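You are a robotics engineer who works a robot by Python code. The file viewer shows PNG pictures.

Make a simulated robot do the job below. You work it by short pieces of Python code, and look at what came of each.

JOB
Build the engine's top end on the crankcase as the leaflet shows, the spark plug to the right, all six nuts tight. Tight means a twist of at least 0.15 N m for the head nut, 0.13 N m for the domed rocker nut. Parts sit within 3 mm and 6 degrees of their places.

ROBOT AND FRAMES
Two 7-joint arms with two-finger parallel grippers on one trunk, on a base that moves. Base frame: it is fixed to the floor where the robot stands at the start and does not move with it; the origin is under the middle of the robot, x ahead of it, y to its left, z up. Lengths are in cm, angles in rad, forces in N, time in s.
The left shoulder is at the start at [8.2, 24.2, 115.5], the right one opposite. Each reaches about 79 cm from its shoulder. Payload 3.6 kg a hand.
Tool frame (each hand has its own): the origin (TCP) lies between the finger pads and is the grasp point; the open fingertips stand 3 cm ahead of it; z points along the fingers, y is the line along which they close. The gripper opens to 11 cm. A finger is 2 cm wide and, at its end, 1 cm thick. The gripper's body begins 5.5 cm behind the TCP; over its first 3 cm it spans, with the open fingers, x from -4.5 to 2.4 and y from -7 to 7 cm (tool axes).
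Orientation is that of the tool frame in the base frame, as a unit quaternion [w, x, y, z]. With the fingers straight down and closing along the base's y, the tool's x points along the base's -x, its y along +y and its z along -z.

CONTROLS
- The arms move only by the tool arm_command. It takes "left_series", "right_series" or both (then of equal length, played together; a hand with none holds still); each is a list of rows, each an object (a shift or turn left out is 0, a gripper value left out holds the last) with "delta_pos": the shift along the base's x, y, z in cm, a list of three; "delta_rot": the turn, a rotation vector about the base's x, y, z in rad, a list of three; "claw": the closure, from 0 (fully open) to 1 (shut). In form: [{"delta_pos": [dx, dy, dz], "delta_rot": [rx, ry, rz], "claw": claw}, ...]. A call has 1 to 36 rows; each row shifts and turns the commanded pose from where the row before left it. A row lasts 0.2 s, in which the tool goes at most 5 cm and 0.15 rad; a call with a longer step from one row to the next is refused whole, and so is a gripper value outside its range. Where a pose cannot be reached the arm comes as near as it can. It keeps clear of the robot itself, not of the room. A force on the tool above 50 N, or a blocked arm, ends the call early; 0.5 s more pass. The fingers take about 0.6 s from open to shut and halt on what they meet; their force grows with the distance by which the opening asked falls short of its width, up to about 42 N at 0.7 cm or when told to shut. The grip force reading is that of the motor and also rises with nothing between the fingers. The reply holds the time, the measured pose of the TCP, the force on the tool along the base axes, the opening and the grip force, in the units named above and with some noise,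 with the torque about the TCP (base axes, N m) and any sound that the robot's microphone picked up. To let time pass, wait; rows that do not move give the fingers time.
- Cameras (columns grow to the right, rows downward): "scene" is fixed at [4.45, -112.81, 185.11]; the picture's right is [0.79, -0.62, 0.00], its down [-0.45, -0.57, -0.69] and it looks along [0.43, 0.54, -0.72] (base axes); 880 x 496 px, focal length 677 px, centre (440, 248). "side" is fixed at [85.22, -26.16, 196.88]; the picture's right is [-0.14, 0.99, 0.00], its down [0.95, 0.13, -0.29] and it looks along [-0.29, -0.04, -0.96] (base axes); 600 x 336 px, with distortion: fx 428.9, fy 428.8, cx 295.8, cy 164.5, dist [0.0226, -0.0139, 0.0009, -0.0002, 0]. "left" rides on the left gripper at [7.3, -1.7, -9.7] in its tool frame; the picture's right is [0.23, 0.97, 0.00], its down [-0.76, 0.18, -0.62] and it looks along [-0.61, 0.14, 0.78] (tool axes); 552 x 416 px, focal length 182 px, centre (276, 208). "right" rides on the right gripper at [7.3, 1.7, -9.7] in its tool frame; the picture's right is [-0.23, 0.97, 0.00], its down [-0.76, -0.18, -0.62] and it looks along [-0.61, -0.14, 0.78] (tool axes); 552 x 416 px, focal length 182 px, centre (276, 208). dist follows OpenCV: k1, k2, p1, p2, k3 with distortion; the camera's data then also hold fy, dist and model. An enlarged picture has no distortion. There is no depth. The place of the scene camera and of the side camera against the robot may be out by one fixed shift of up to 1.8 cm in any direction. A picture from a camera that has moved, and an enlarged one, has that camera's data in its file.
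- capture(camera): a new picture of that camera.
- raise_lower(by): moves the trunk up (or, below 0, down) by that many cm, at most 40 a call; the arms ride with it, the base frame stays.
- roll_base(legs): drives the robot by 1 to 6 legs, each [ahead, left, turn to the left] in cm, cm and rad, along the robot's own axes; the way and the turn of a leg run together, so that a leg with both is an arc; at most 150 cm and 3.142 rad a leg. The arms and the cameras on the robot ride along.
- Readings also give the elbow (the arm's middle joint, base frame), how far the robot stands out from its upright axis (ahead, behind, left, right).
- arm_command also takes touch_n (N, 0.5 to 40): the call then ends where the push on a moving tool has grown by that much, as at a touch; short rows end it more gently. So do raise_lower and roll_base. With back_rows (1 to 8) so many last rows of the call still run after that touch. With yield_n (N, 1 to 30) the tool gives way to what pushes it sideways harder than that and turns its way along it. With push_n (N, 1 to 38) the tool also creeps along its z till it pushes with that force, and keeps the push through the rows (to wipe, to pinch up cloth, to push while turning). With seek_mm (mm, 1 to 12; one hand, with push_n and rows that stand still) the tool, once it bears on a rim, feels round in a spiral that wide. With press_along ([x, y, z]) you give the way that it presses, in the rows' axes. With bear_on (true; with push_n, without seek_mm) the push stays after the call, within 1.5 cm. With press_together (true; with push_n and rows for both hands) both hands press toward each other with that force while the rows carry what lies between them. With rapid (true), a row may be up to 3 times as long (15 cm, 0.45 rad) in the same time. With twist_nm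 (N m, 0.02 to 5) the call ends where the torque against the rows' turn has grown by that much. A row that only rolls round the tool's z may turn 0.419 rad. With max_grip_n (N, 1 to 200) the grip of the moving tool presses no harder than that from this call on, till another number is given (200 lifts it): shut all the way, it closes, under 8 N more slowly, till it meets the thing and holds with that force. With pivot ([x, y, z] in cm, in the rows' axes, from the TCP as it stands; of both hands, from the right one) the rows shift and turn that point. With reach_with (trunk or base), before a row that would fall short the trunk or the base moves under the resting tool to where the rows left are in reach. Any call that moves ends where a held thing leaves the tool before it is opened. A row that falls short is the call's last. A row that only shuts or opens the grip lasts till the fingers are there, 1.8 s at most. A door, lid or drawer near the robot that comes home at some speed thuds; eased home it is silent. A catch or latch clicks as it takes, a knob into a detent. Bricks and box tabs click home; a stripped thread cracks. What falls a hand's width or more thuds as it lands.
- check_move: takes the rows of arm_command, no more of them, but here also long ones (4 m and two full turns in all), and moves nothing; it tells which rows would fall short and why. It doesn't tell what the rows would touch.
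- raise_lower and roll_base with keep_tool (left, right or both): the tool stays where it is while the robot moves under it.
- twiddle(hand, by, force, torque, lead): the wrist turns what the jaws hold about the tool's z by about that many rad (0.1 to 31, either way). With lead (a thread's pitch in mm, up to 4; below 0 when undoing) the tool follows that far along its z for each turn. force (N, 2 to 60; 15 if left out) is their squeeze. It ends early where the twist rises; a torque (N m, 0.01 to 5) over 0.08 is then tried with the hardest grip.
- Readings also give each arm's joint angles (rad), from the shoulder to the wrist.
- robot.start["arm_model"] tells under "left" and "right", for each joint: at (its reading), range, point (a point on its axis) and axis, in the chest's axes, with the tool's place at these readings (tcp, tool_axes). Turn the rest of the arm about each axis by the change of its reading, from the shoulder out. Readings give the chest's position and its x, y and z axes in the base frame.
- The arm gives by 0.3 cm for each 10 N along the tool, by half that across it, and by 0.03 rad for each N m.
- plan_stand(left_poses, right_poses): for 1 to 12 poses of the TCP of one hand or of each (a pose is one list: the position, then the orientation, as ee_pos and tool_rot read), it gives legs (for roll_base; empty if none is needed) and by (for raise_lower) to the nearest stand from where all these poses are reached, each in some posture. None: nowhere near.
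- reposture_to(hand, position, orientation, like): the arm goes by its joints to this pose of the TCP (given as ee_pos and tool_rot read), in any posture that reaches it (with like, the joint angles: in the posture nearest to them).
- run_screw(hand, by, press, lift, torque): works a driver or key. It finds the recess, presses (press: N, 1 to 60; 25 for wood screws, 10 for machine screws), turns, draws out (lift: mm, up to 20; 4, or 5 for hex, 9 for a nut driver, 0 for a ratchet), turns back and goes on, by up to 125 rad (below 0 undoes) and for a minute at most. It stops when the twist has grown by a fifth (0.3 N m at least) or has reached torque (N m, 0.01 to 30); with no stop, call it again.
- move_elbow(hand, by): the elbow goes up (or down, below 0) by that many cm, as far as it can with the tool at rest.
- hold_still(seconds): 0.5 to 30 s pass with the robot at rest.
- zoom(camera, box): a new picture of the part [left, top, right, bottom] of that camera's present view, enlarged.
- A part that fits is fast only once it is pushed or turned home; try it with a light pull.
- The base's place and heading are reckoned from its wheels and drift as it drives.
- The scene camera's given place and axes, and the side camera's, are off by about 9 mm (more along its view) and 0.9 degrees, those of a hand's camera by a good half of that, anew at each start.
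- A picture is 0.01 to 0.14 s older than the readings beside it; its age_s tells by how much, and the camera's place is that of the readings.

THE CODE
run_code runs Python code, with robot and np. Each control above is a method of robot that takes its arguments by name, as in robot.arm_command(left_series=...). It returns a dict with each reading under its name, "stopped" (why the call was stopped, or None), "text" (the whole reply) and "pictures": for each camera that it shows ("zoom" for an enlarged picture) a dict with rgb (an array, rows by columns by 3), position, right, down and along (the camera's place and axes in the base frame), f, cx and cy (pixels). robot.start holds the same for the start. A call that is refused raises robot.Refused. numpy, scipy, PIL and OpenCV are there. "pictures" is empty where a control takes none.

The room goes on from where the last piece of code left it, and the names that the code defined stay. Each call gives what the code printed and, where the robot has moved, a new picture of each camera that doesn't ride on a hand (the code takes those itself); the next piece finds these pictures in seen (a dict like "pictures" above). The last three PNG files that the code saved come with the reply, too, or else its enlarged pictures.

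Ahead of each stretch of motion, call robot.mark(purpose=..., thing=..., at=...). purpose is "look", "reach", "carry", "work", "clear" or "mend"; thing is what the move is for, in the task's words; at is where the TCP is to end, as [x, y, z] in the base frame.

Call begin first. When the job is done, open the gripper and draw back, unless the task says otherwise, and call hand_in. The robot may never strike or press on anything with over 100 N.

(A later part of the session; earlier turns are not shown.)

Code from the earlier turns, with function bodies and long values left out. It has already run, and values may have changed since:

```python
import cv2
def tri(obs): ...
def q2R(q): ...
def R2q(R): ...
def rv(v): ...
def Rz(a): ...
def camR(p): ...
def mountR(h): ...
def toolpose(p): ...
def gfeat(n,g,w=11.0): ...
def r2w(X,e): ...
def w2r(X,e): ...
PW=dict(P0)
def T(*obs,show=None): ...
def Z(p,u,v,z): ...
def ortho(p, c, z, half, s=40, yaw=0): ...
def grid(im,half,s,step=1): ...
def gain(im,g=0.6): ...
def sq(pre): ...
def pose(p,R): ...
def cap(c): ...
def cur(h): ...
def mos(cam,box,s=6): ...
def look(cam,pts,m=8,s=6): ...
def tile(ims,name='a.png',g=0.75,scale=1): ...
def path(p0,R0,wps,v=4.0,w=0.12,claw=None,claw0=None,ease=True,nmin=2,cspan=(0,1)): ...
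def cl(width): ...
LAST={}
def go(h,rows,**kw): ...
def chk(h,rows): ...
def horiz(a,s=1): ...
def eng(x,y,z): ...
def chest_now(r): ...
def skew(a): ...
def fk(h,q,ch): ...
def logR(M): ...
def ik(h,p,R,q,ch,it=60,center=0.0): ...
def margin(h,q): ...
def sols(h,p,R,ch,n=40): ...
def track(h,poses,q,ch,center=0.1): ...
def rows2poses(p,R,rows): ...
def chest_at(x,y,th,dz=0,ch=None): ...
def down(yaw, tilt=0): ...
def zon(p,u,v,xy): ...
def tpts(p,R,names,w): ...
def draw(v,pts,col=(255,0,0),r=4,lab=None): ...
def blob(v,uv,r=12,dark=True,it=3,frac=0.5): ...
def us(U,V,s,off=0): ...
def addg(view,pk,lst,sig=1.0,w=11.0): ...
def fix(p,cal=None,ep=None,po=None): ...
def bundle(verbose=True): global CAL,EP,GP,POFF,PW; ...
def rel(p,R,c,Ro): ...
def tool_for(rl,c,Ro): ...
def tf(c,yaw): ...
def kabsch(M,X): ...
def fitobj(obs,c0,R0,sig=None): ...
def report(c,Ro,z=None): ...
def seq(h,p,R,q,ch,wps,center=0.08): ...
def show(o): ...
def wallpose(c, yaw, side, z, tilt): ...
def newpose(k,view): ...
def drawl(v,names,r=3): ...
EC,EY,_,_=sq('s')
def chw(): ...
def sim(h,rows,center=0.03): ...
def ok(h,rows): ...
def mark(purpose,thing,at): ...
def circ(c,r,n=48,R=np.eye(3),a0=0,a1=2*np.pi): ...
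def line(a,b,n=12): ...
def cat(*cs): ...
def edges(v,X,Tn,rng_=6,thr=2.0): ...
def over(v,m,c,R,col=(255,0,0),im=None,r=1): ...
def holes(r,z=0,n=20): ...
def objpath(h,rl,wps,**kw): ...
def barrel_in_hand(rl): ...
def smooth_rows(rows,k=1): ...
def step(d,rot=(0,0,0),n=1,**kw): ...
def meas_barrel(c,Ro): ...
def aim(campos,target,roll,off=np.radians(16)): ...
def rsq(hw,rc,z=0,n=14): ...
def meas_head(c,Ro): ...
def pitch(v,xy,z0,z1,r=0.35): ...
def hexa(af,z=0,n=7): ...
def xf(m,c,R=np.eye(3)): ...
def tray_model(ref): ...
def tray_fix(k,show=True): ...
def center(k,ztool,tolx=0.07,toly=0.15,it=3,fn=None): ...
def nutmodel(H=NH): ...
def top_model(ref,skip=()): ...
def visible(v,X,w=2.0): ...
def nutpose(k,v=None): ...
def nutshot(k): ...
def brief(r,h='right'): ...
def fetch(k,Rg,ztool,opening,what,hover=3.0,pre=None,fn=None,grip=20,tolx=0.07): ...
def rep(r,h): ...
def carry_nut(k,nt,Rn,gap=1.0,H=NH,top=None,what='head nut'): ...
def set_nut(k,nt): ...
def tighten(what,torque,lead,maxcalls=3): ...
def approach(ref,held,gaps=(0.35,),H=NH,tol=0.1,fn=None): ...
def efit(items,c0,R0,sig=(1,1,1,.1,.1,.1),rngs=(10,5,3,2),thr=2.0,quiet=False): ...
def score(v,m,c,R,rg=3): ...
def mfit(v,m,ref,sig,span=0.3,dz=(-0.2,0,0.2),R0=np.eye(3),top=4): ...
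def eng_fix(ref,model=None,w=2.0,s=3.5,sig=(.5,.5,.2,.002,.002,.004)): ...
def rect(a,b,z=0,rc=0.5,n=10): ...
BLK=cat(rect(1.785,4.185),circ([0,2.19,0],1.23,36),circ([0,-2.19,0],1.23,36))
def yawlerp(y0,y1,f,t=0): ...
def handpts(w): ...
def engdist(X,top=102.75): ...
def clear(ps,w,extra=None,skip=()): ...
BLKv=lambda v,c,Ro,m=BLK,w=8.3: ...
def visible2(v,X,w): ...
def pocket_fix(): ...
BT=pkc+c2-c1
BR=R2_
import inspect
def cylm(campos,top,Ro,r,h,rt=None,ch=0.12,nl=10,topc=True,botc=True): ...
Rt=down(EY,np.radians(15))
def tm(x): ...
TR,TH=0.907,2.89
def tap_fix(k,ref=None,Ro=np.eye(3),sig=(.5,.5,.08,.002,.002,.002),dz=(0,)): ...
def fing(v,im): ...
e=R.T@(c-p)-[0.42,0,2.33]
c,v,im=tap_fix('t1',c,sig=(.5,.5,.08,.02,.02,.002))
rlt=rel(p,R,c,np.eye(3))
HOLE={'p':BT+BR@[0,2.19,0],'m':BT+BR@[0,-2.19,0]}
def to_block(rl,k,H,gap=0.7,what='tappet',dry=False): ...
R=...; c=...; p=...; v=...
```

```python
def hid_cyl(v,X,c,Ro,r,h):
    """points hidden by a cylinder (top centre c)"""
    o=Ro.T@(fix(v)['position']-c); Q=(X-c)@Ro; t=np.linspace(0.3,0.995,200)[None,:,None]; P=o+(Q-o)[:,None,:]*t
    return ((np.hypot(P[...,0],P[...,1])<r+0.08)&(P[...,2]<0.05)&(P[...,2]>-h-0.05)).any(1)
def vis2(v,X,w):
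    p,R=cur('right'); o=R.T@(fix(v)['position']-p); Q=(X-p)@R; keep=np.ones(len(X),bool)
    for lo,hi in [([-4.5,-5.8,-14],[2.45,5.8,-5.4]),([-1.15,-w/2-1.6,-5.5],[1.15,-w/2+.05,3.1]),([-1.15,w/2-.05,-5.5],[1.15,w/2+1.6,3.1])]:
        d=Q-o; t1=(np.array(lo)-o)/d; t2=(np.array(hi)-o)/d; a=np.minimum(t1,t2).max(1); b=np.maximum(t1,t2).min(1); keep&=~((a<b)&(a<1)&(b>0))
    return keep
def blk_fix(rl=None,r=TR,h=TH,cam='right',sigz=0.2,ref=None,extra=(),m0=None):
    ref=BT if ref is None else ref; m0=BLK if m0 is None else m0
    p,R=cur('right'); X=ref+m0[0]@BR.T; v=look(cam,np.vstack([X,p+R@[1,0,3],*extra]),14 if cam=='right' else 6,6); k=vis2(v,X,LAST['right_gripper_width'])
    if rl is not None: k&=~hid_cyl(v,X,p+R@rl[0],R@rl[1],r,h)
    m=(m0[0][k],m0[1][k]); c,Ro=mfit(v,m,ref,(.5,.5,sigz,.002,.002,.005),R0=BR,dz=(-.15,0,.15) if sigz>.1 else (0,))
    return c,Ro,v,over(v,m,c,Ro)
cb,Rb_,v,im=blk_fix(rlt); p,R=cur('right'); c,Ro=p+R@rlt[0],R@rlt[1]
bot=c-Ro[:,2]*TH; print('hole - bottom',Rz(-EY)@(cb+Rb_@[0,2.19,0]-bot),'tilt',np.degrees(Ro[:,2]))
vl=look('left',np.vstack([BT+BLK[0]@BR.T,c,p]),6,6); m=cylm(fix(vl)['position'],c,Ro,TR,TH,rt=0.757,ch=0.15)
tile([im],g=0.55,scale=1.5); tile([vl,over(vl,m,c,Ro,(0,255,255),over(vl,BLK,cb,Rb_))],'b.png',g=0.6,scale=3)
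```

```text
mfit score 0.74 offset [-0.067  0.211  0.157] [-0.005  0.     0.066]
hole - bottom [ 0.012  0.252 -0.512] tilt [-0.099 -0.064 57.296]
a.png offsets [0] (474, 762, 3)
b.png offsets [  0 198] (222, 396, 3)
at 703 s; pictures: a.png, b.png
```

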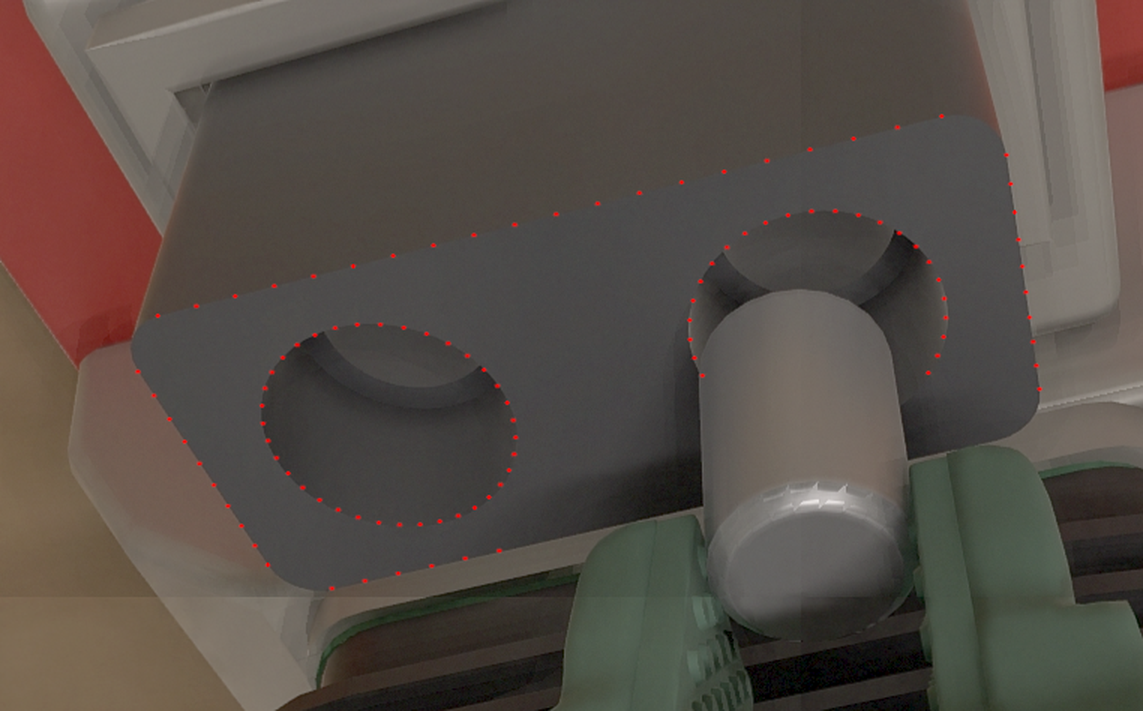

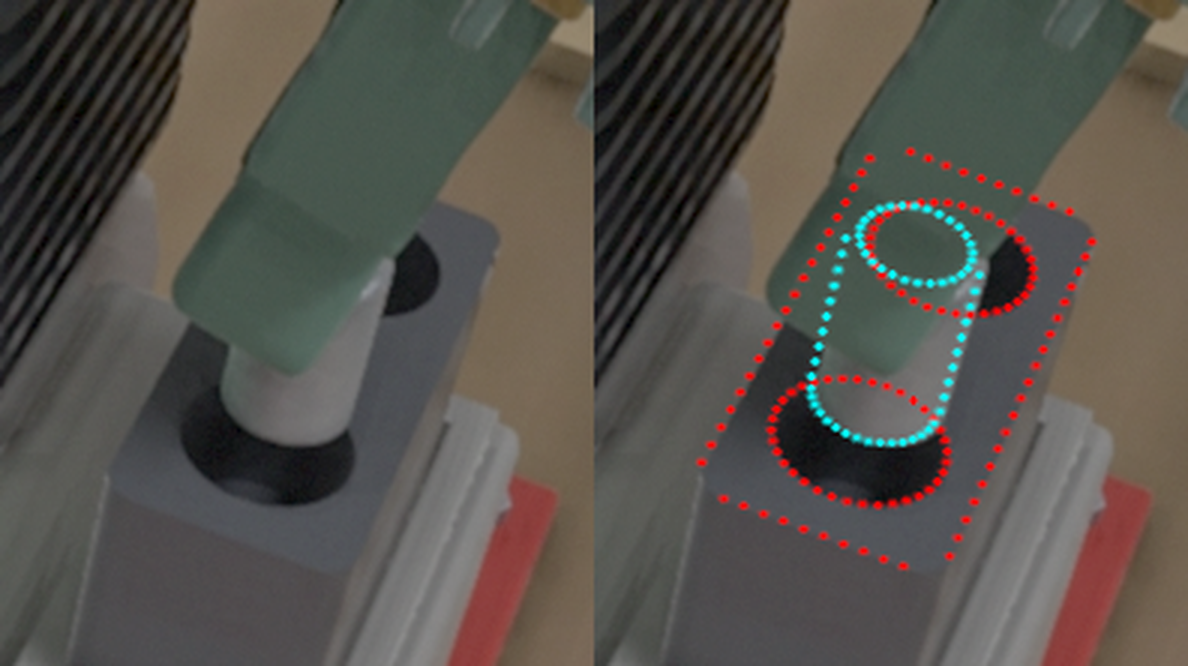

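```python
def held_err(rl,k,H,r=TR,show=True,ref=None,sigz=0.2):
    cb,Rb_,v,im=blk_fix(rl,r,H,ref=ref,sigz=sigz); p,R=cur('right'); c,Ro=p+R@rl[0],R@rl[1]
    bot=c-Ro[:,2]*H; e=cb+Rb_@[0,2.19 if k=='p' else -2.19,0]-bot; print('hole - bottom',Rz(-EY)@e,'tilt',np.degrees(Ro[:2,2]))
    m=cylm(fix(v)['position'],c,Ro,r,H,rt=r-0.15 if r<1 else r,ch=0.15 if r<1 else 0.0); im=over(v,m,c,Ro,(0,255,255),im)
    vl=look('left',np.vstack([BT+BLK[0]@BR.T,c,p]),6,6); m=cylm(fix(vl)['position'],c,Ro,r,H,ch=0.15 if r<1 else 0.0,topc=False)
    il=over(vl,m,c,Ro,(0,255,255),over(vl,BLK,cb,Rb_),r=1)
    tile([im,cv2.resize(vl['rgb'],None,fx=2,fy=2,interpolation=cv2.INTER_CUBIC),cv2.resize(il,None,fx=2,fy=2,interpolation=cv2.INTER_CUBIC)],g=0.55,scale=1.2)
    return e,cb
e=cb+Rb_@[0,2.19,0]-bot
go('right',step([e[0],e[1],-0.15])+step([0,0,e[2]+0.15-1.2],n=3)+[{}],touch_n=3)
e,cb=held_err(rlt,'p',TH)
```

```text
t 704.3 stop: None | [54.3, -20.97, 90.0] F [-0.7, 0.2, -0.4] M [-0.03, -0.04, -0.03] w 1.71 20.2
mfit score 0.76 offset [-0.056  0.144  0.219] [-0.033 -0.035  0.202]
hole - bottom [-0.06  -0.1    1.239] tilt [-0.062  0.07 ]
a.png offsets [   0  804 1200] (480, 1596, 3)
at 704 s; pictures: scene, side, a.png
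```

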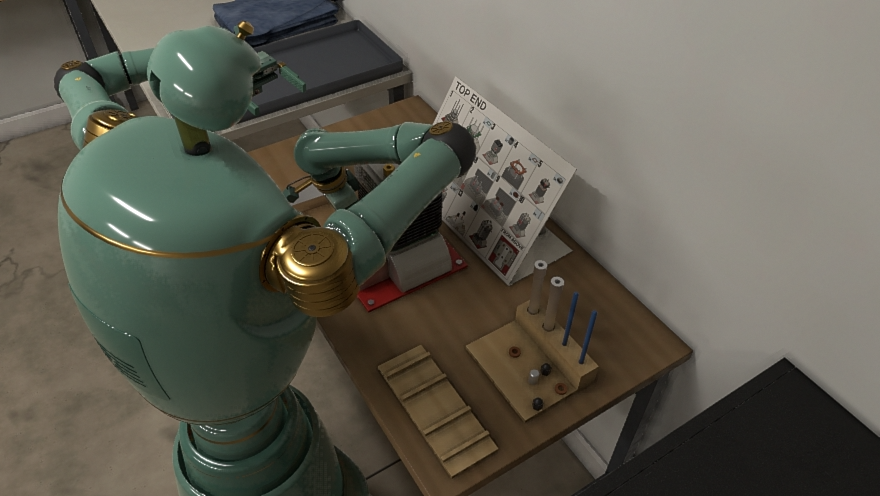

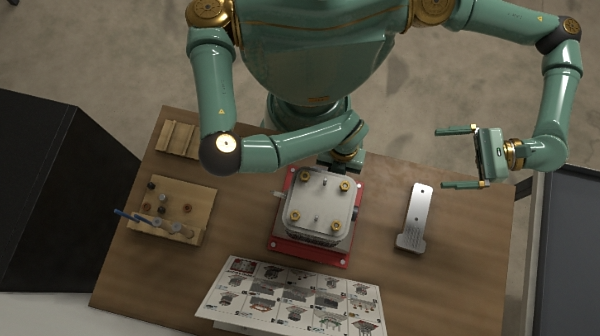

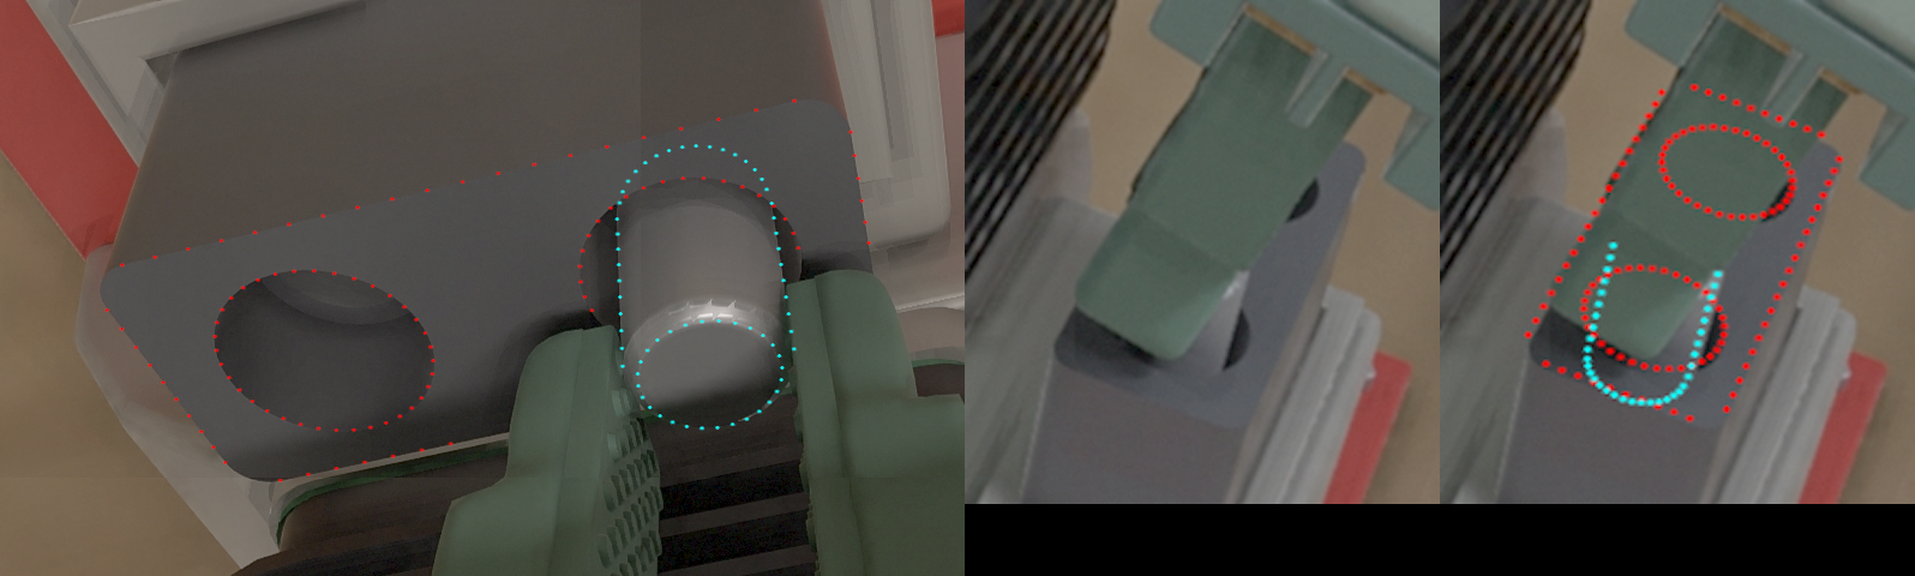

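```python
go('right',step([e[0]*.8,e[1]*.8,-0.25])+step([0,0,-(2.1-e[2]-0.25)],n=4)+[{},{}],touch_n=3)
e,cb=held_err(rlt,'p',TH)
```

```text
t 705.8 stop: None | [54.35, -21.21, 89.1] F [-0.1, 1.0, -1.2] M [0.02, -0.02, -0.02] w 1.71 20.4
mfit score 0.68 offset [-0.156  0.162  0.148] [ 0.001 -0.017  0.133]
hole - bottom [-0.034  0.05   2.13 ] tilt [-0.113  0.083]
a.png offsets [   0  828 1224] (474, 1620, 3)
at 706 s; pictures: scene, side, a.png
```

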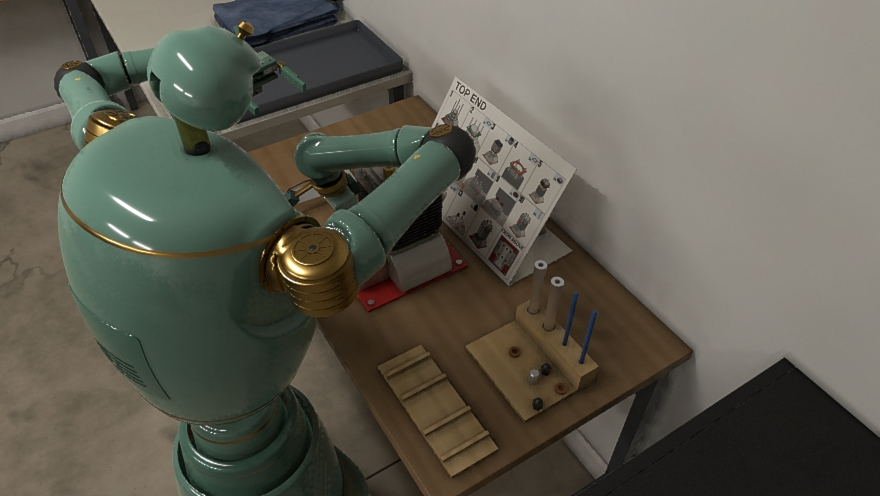

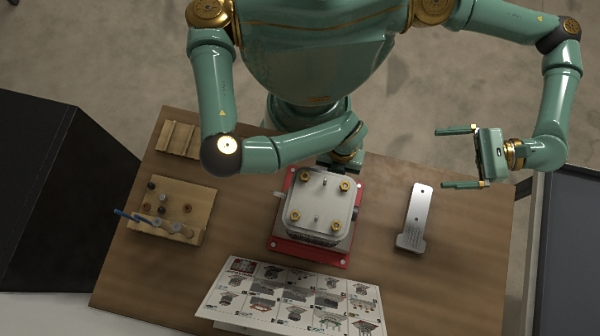

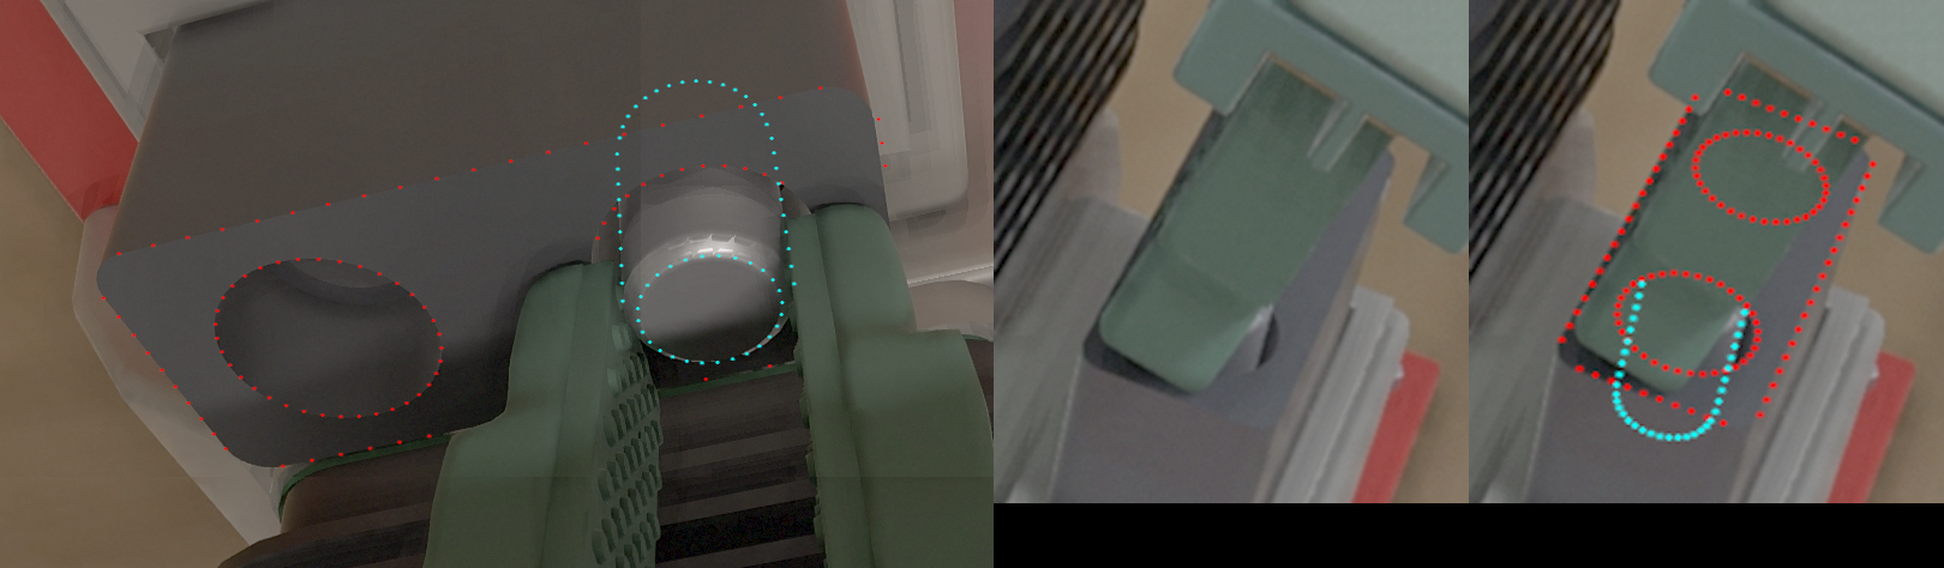

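```python
p,R=cur('right'); mark('clear','tappet',p)
go('right',[{'claw':cl(3.4)},{}])
v=look('right',np.vstack([BT+BLK[0]@BR.T,p+R@[1,0,3]]),14,6); vl=look('left',np.vstack([BT+BLK[0]@BR.T,p]),6,6)
tile([v,cv2.resize(vl['rgb'],None,fx=2,fy=2,interpolation=cv2.INTER_CUBIC)],g=0.55,scale=1.4)
```

```text
t 707.3 stop: None | [54.31, -21.2, 89.08] F [0.5, 0.9, 1.6] M [0.04, -0.02, -0.01] w 3.42 0.0
a.png offsets [  0 828] (474, 1224, 3)
at 707 s; pictures: scene, side, a.png
```

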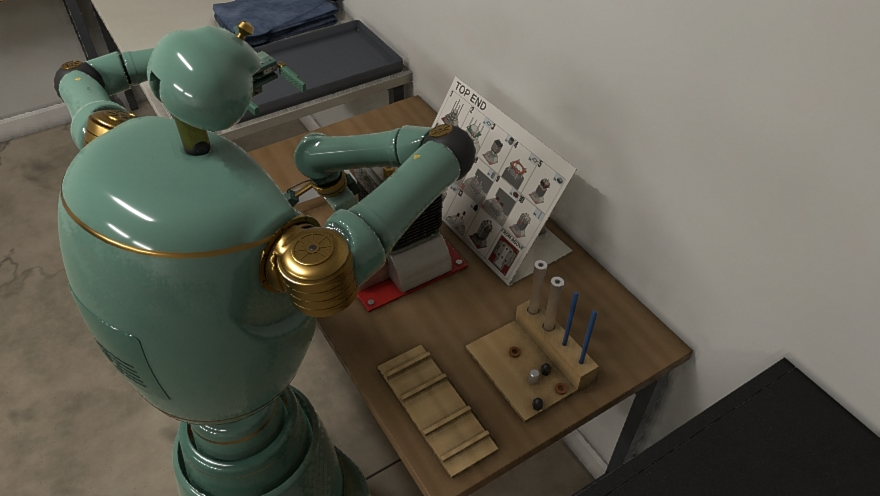

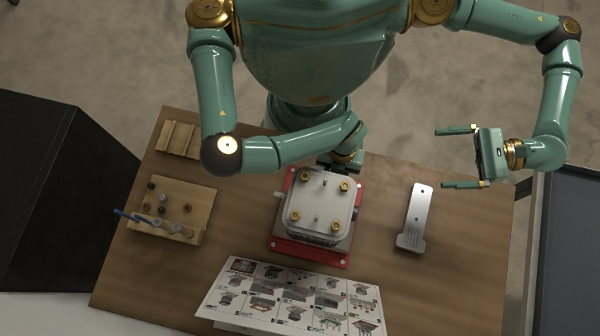

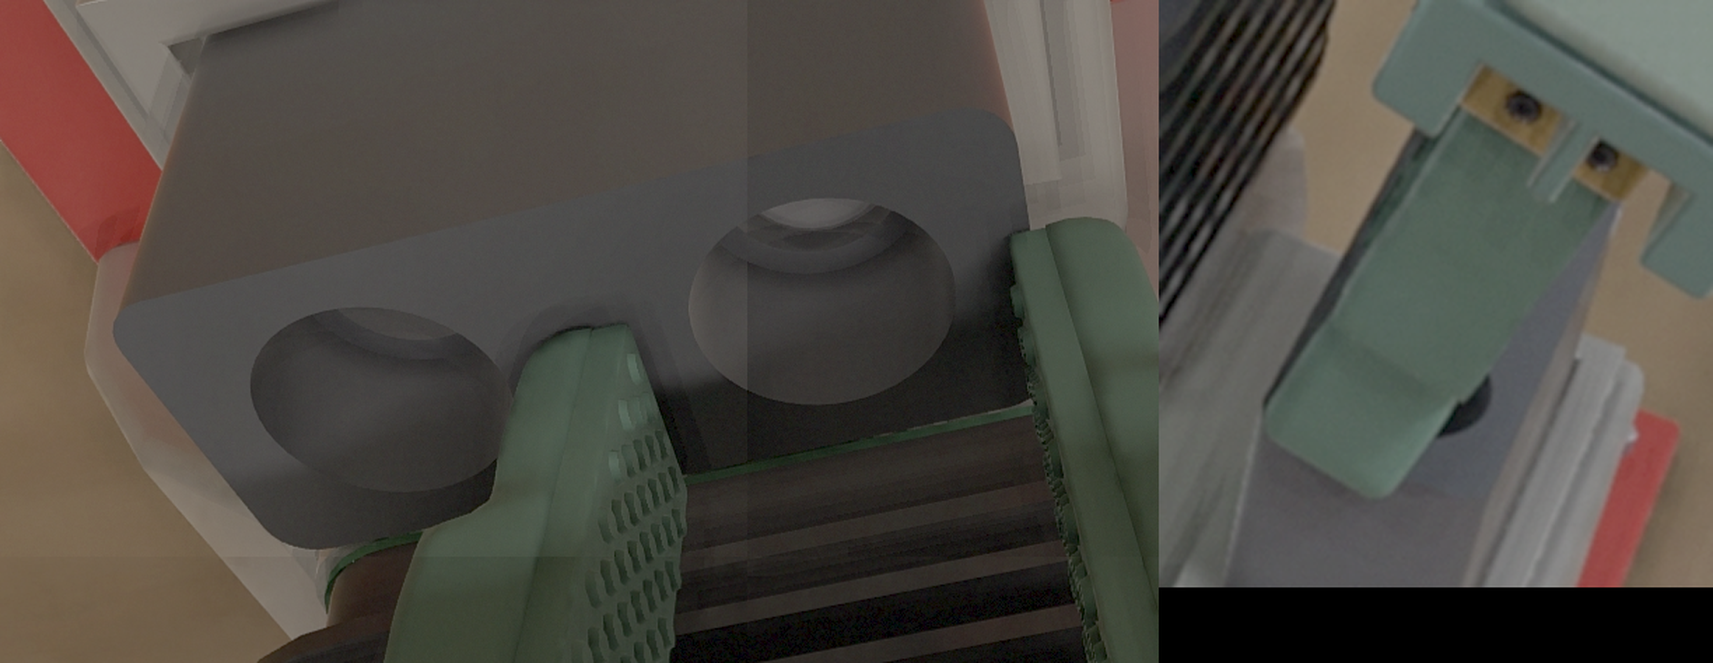

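```python
def to_tray(k,off,opening,what,hover=2.2,Rg=None):
    Rg=Rt if Rg is None else Rg
    p,R=cur('right'); pn=PW[k]-Rg@off
    rows=path(p,R,[(p+[-0.4,-0.8,1.3],R),([52.4,-31,90.4],Rg),([55.8,-41.5,87.5],Rg),(pn+[-2.8,4,5.5],Rg),(pn+[0,0,hover],Rg)],v=4.2,claw=cl(opening))
    assert ok('right',rows); assert clear(rows2poses(p,R,rows),opening)>0.4
    mark('reach',what,pn); go('right',rows,max_grip_n=200)
OFF=np.array([0.42,0,2.38])
to_tray('t2',OFF,3.4,'tappet')
c,v,im=tap_fix('t2',PW['t2']+[0,0,0.1],sig=(.5,.5,.2,.002,.002,.002),dz=(-.1,0,.1)); p,R=cur('right'); print(R.T@(c-p)); tile([fing(v,im)],g=0.6,scale=1.5)
```

```text
clearances {'engine': (1.2, 0), 'rod1': (5.0, 14), 'rod2': (5.3, 14), 'rsm': (5.6, 0)}
t 710.8 stop: None | [64.08, -68.85, 82.5] F [-0.1, 0.7, -0.2] M [-0.03, 0.0, 0.05] w 3.42 0.2
mfit score 0.69 offset [ 0.1   -0.062 -0.039] [-0.008  0.001  0.   ]
[ 0.926 -0.015  4.583]
a.png offsets [0] (444, 546, 3)
at 711 s; pictures: scene, side, a.png
```

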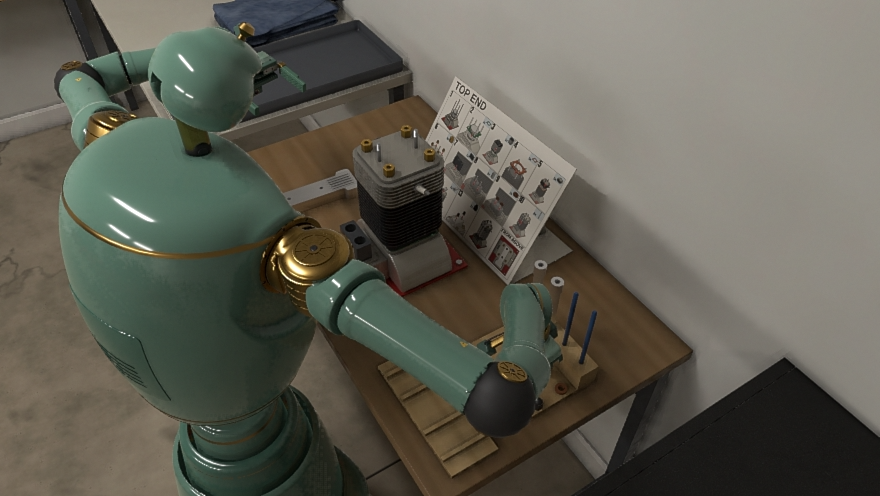

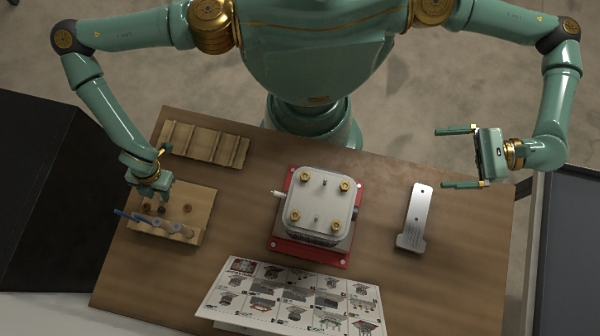

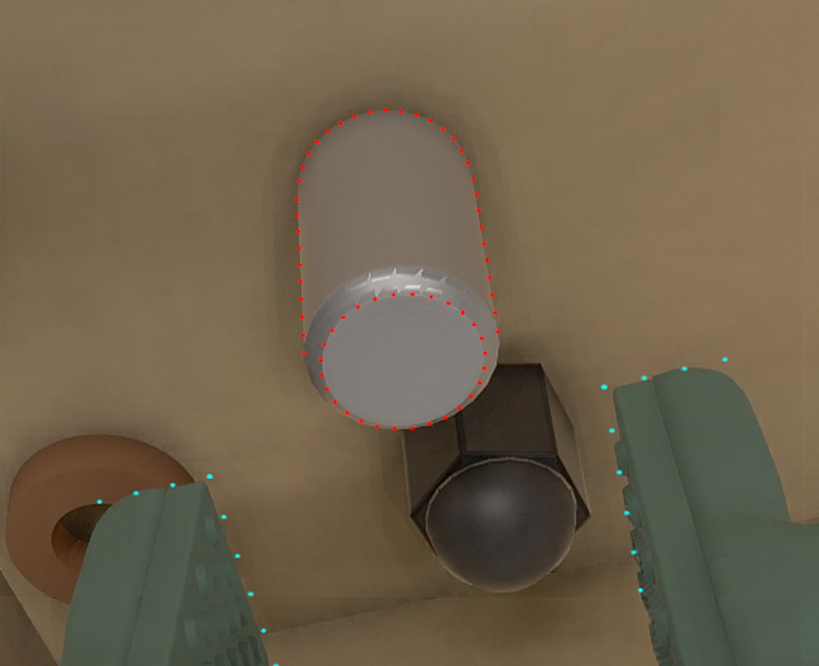

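```python
VD1=look('right',np.array([[61,-73.2,75],[61,-73.2,77.5],[67.7,-68.4,75],[67.7,-68.4,77.5],PW['t2'],PW['w2'],PW['w1']]),22,6); VD1c=c.copy()
def grab(c,off,fn,grip=20,tol=(0.12,0.2,0.1),Rg=None):
    Rg=Rt if Rg is None else Rg
    p,R=cur('right'); d=c-Rg@off-p
    go('right',step([d[0]*.8,d[1]*.8,d[2]*.4],logR(Rg@R.T))+step([d[0]*.2,d[1]*.2,d[2]*.4])+step([0,0,d[2]*.2])+[{}])
    c,v,im=fn(c); p,R=cur('right'); e=R.T@(c-p)-off; print('in tool err',e)
    if np.abs(e).max()>0.5: tile([fing(v,im)],g=0.6,scale=1.5); return None
    go('right',(step(R@e*0.9)+[{}] if (np.abs(e)>tol).any() else [])+[{'claw':1.0}],max_grip_n=grip)
    c,v,im=fn(c); p,R=cur('right'); print('gripped, in tool',R.T@(c-p)); tile([fing(v,im)],g=0.6,scale=1.5)
    return rel(p,R,c,np.eye(3))
rlt=grab(c,OFF,lambda c:tap_fix('t2',c,sig=(.5,.5,.15,.002,.002,.002)))
```

```text
t 711.6 stop: None | [64.22, -68.85, 80.17] F [1.0, -0.2, 0.8] M [0.01, 0.0, 0.02] w 3.42 0.1
mfit score 0.75 offset [ 0.045 -0.072 -0.09 ] [ 0.003 -0.002 -0.   ]
in tool err [-0.004 -0.06   0.04 ]
t 713.0 stop: None | [64.15, -68.8, 80.18] F [0.0, 0.3, 1.2] M [-0.05, 0.02, 0.0] w 1.71 20.4
mfit score 0.73 offset [0.146 0.132 0.035] [-0.001  0.004  0.   ]
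gripped, in tool [ 0.425 -0.011  2.474]
a.png offsets [0] (384, 546, 3)
at 713 s; pictures: scene, side, a.png
```

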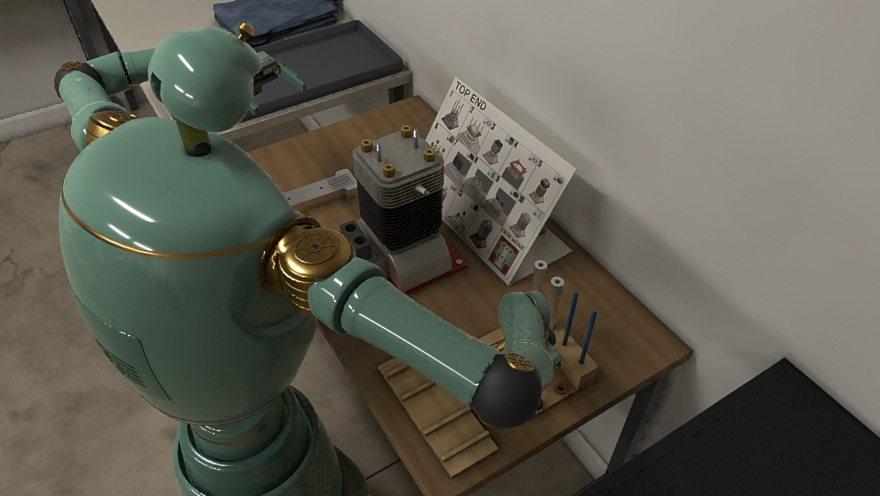

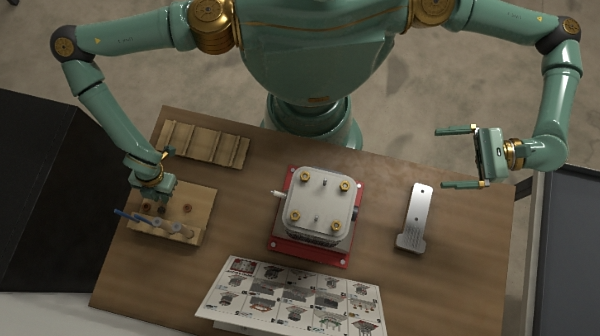

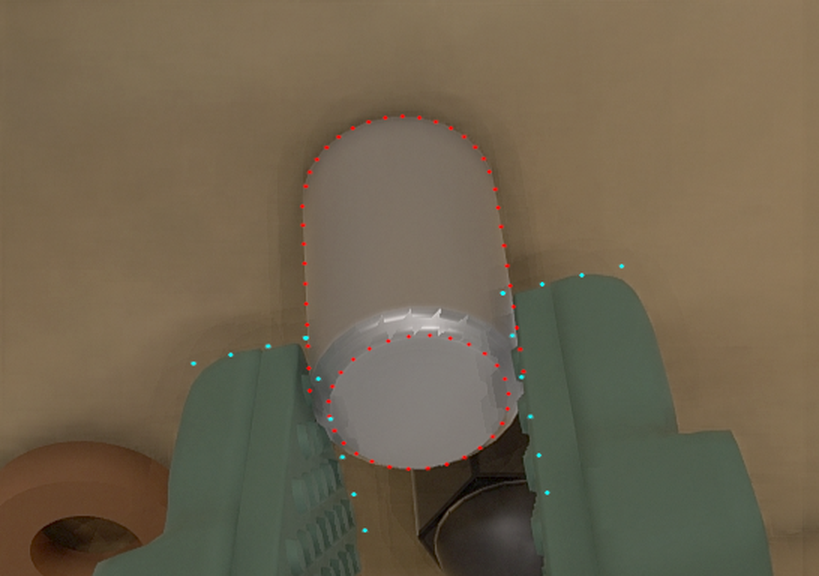

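```python
BT=BT+[-0.08,0.15,0.15]; HOLE={'p':BT+BR@[0,2.19,0],'m':BT+BR@[0,-2.19,0]}
def to_block(rl,k,H,gap=0.6,what='tappet',dry=False):
    p,R=cur('right'); pT,RT=tool_for(rl,HOLE[k]+[0,0,H+gap],np.eye(3))
    wps=[(p+[-0.3,0,2.5],R),(np.array([p[0]-3.0,min(p[1]+6,-54),86]),R),([56.3,-42,87.5],RT),([52.7,-32.5,pT[2]+0.1],RT),(pT+[-0.5,-2.5,0.55],RT),(pT,RT)]
    rows=path(p,R,wps,v=4.0); ps=rows2poses(p,R,rows); assert clear(ps,2.2)>0.4
    if not ok('right',rows) or dry: sim('right',rows); return False
    mark('carry',what,pT-[0,0,gap+min(H-0.6,2.0)]); go('right',rows); return True
if to_block(rlt,'m',TH): e,cb=held_err(rlt,'m',TH)
```

```text
clearances {'engine': (0.9, 14), 'tube2': (5.8, 0), 'rod1': (4.9, 0), 'rod2': (5.2, 0), 'rsm': (4.9, 14)}
t 716.4 stop: None | [53.49, -25.36, 91.8] F [0.4, 0.2, -0.4] M [-0.01, 0.0, 0.01] w 1.71 20.6
mfit score 0.72 offset [-0.068 -0.065  0.12 ] [ 0.006 -0.027  0.023]
hole - bottom [ 0.294 -0.183 -0.451] tilt [ 0.146 -0.008]
a.png offsets [   0  780 1188] (552, 1596, 3)
at 716 s; pictures: scene, side, a.png
```

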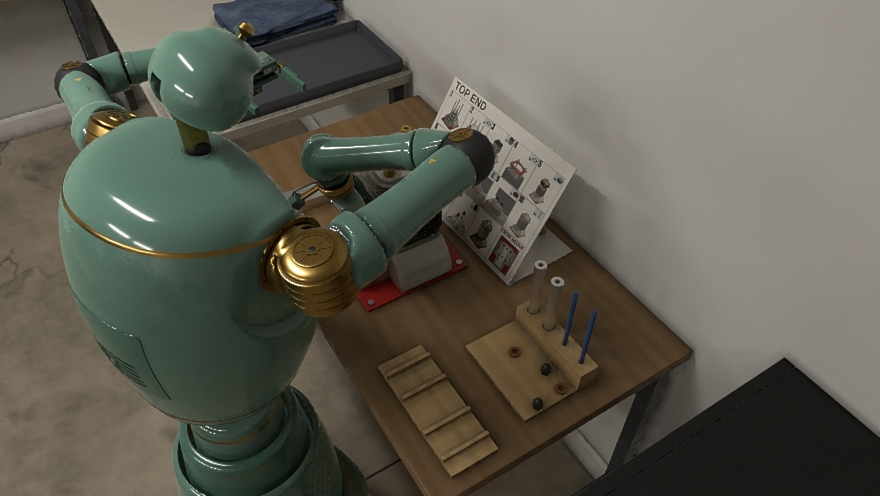

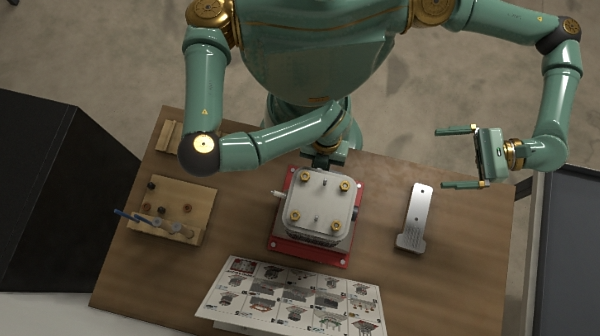

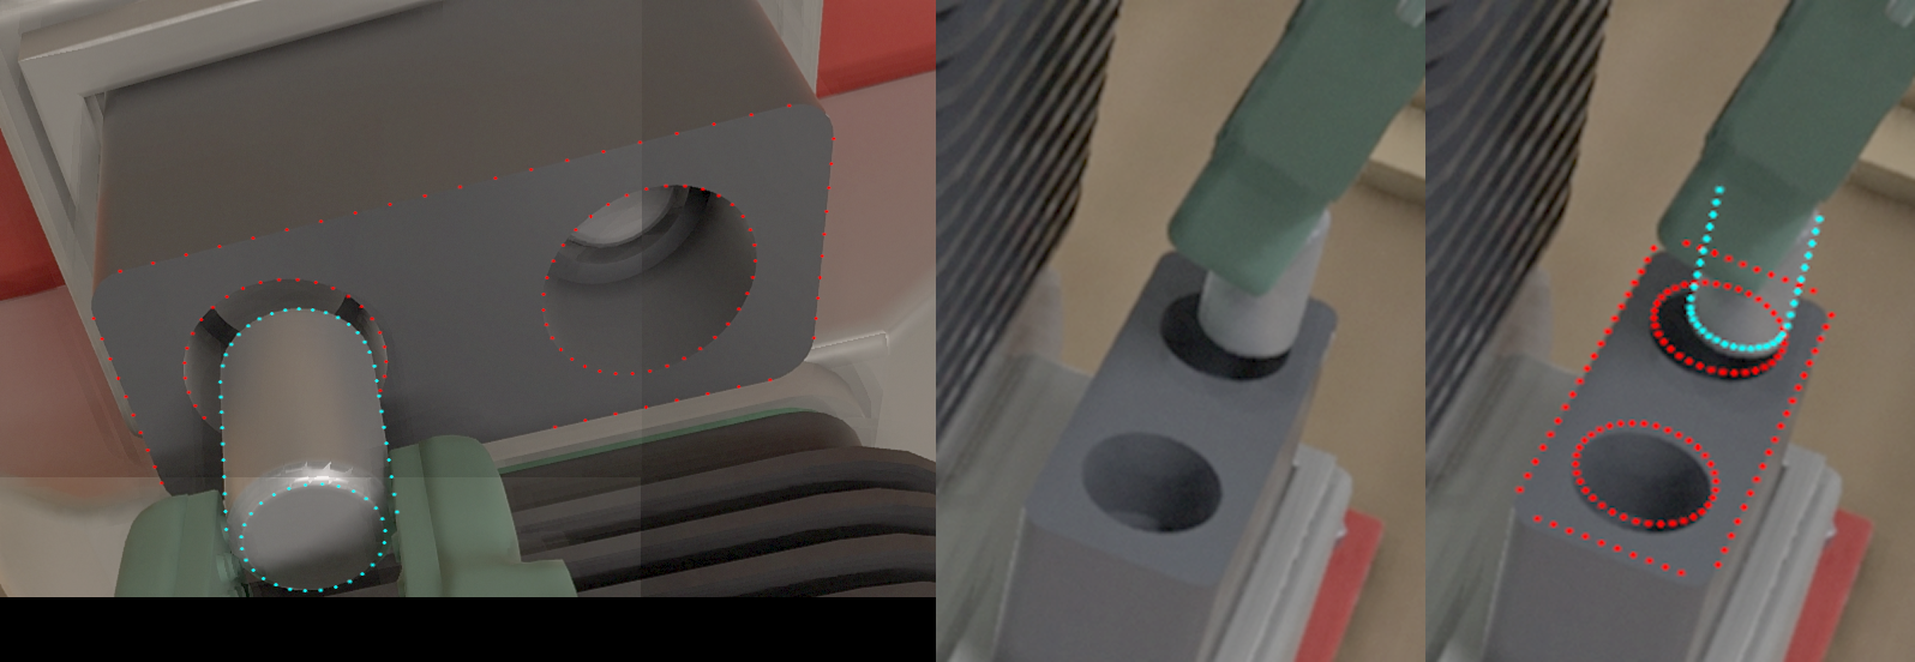

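```python
go('right',step([e[0],e[1],-0.1])+step([0,0,e[2]+0.1-1.2],n=3)+[{}],touch_n=3)
e,cb=held_err(rlt,'m',TH)
```

```text
t 717.6 stop: None | [53.9, -25.78, 90.05] F [-0.3, 0.7, -0.7] M [-0.02, 0.0, -0.04] w 1.71 19.6
mfit score 0.69 offset [ 0.041 -0.057 -0.12 ] [-0.006 -0.045  0.069]
hole - bottom [-0.126  0.128  1.236] tilt [0.127 0.018]
a.png offsets [   0  864 1272] (522, 1680, 3)
at 718 s; pictures: scene, side
```

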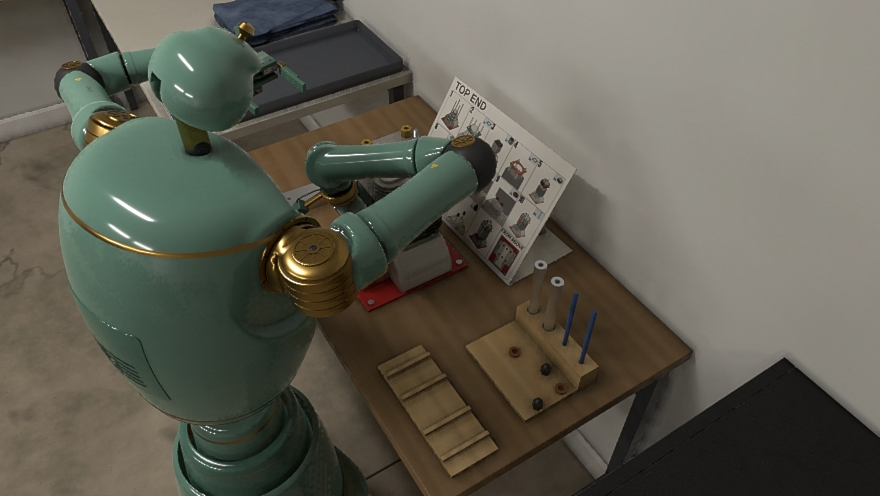

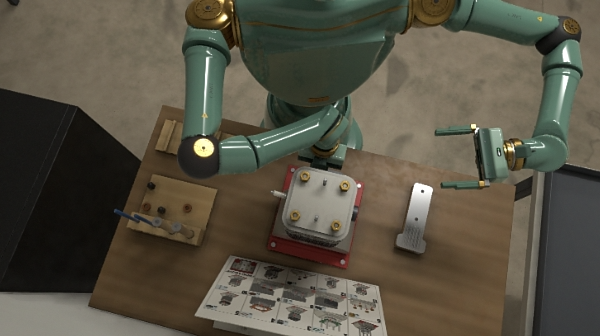

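```python
_src=inspect.getsource(held_err).replace("scale=1.2","scale=1.0"); exec(_src)
go('right',step([e[0]*.7,e[1]*.7,-0.25])+step([0,0,-(2.13-e[2]-0.25)],n=4)+[{},{}],touch_n=3)
e,cb=held_err(rlt,'m',TH)
```

```text
t 719.2 stop: None | [53.81, -25.7, 89.35] F [1.1, 0.2, -1.4] M [-0.01, 0.02, 0.0] w 1.71 19.9
mfit score 0.67 offset [-0.038 -0.003 -0.005] [-0.009 -0.024  0.064]
hole - bottom [-0.172  0.031  2.026] tilt [ 0.145 -0.037]
a.png offsets [   0  876 1284] (522, 1692, 3)
at 719 s; pictures: scene, side, a.png
```

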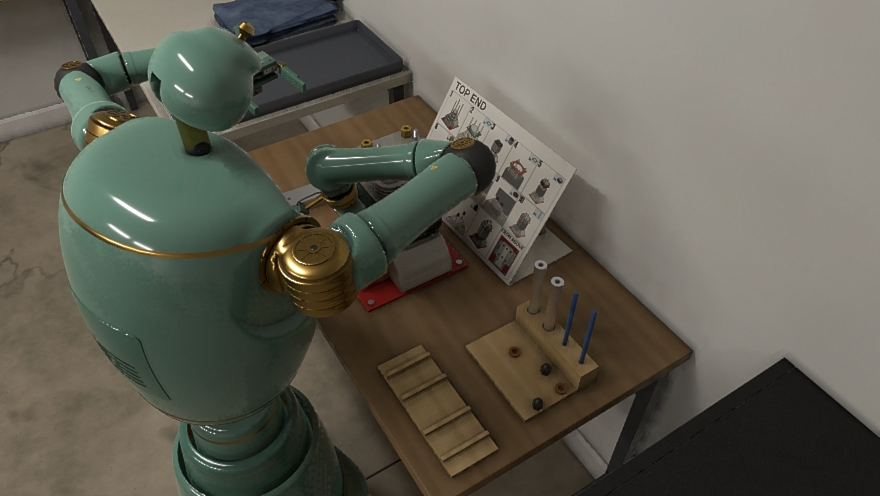

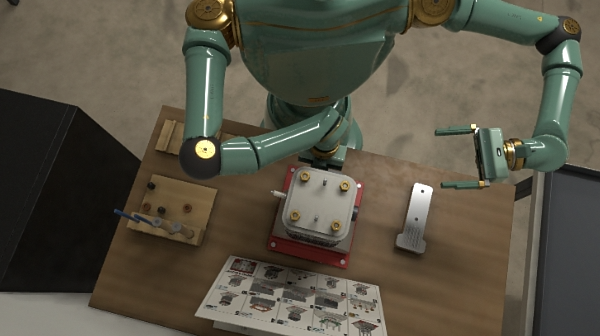

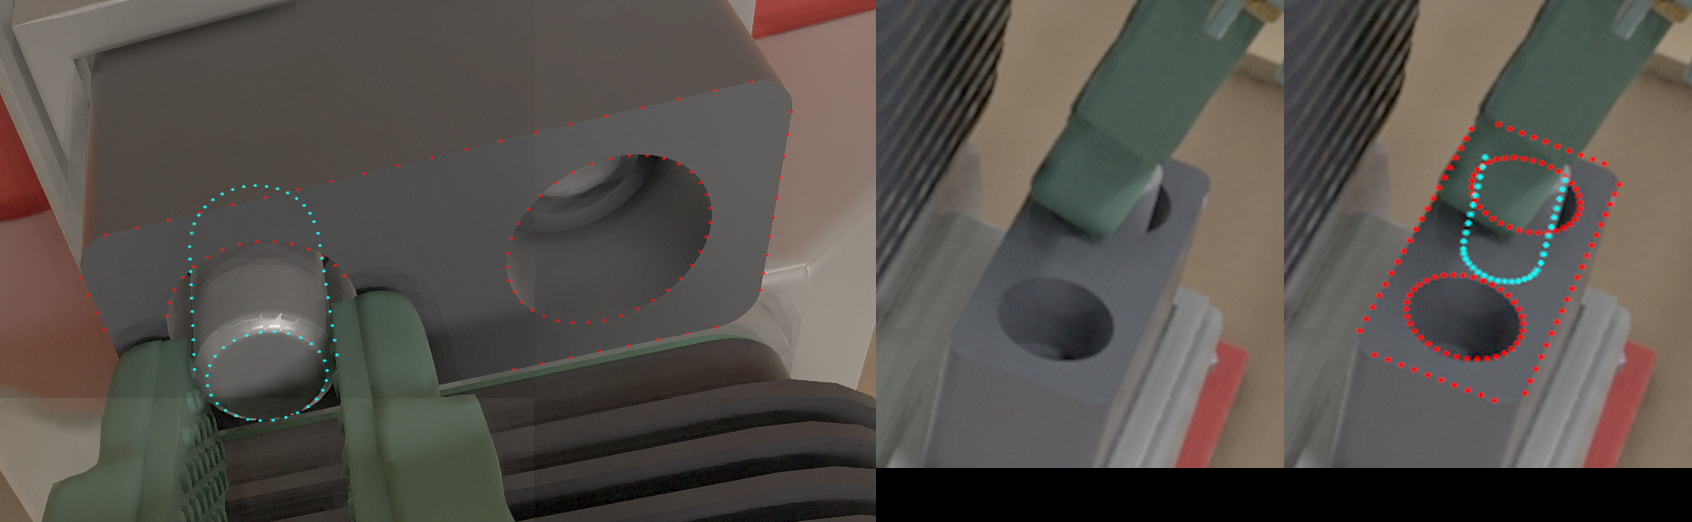

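```python
go('right',step([e[0]*.65,e[1]*.65,-0.04])+step([0,0,-0.1])+[{},{}],touch_n=3)
e,cb=held_err(rlt,'m',TH)
if np.hypot(e[0],e[1])<0.11 and e[2]>2.05:
    p,R=cur('right'); mark('clear','tappet',p); go('right',[{'claw':cl(3.7)},{}])
    v=look('right',np.vstack([BT+BLK[0]@BR.T,p+R@[1,0,3]]),14,6); tile([v],'b.png',g=0.55,scale=1.5)
```

```text
t 720.2 stop: None | [53.79, -25.5, 89.11] F [0.2, -0.2, -0.2] M [-0.01, -0.04, -0.01] w 1.71 20.0
mfit score 0.70 offset [-0.01  -0.067  0.06 ] [-0.015 -0.015  0.074]
hole - bottom [0.021 0.038 2.146] tilt [0.125 0.017]
a.png offsets [   0  876 1284] (516, 1692, 3)
t 721.0 stop: None | [53.81, -25.51, 89.09] F [0.0, 0.2, 2.0] M [0.01, -0.02, -0.04] w 3.69 0.0
b.png offsets [0] (522, 882, 3)
at 721 s; pictures: scene, side, a.png, b.png
```

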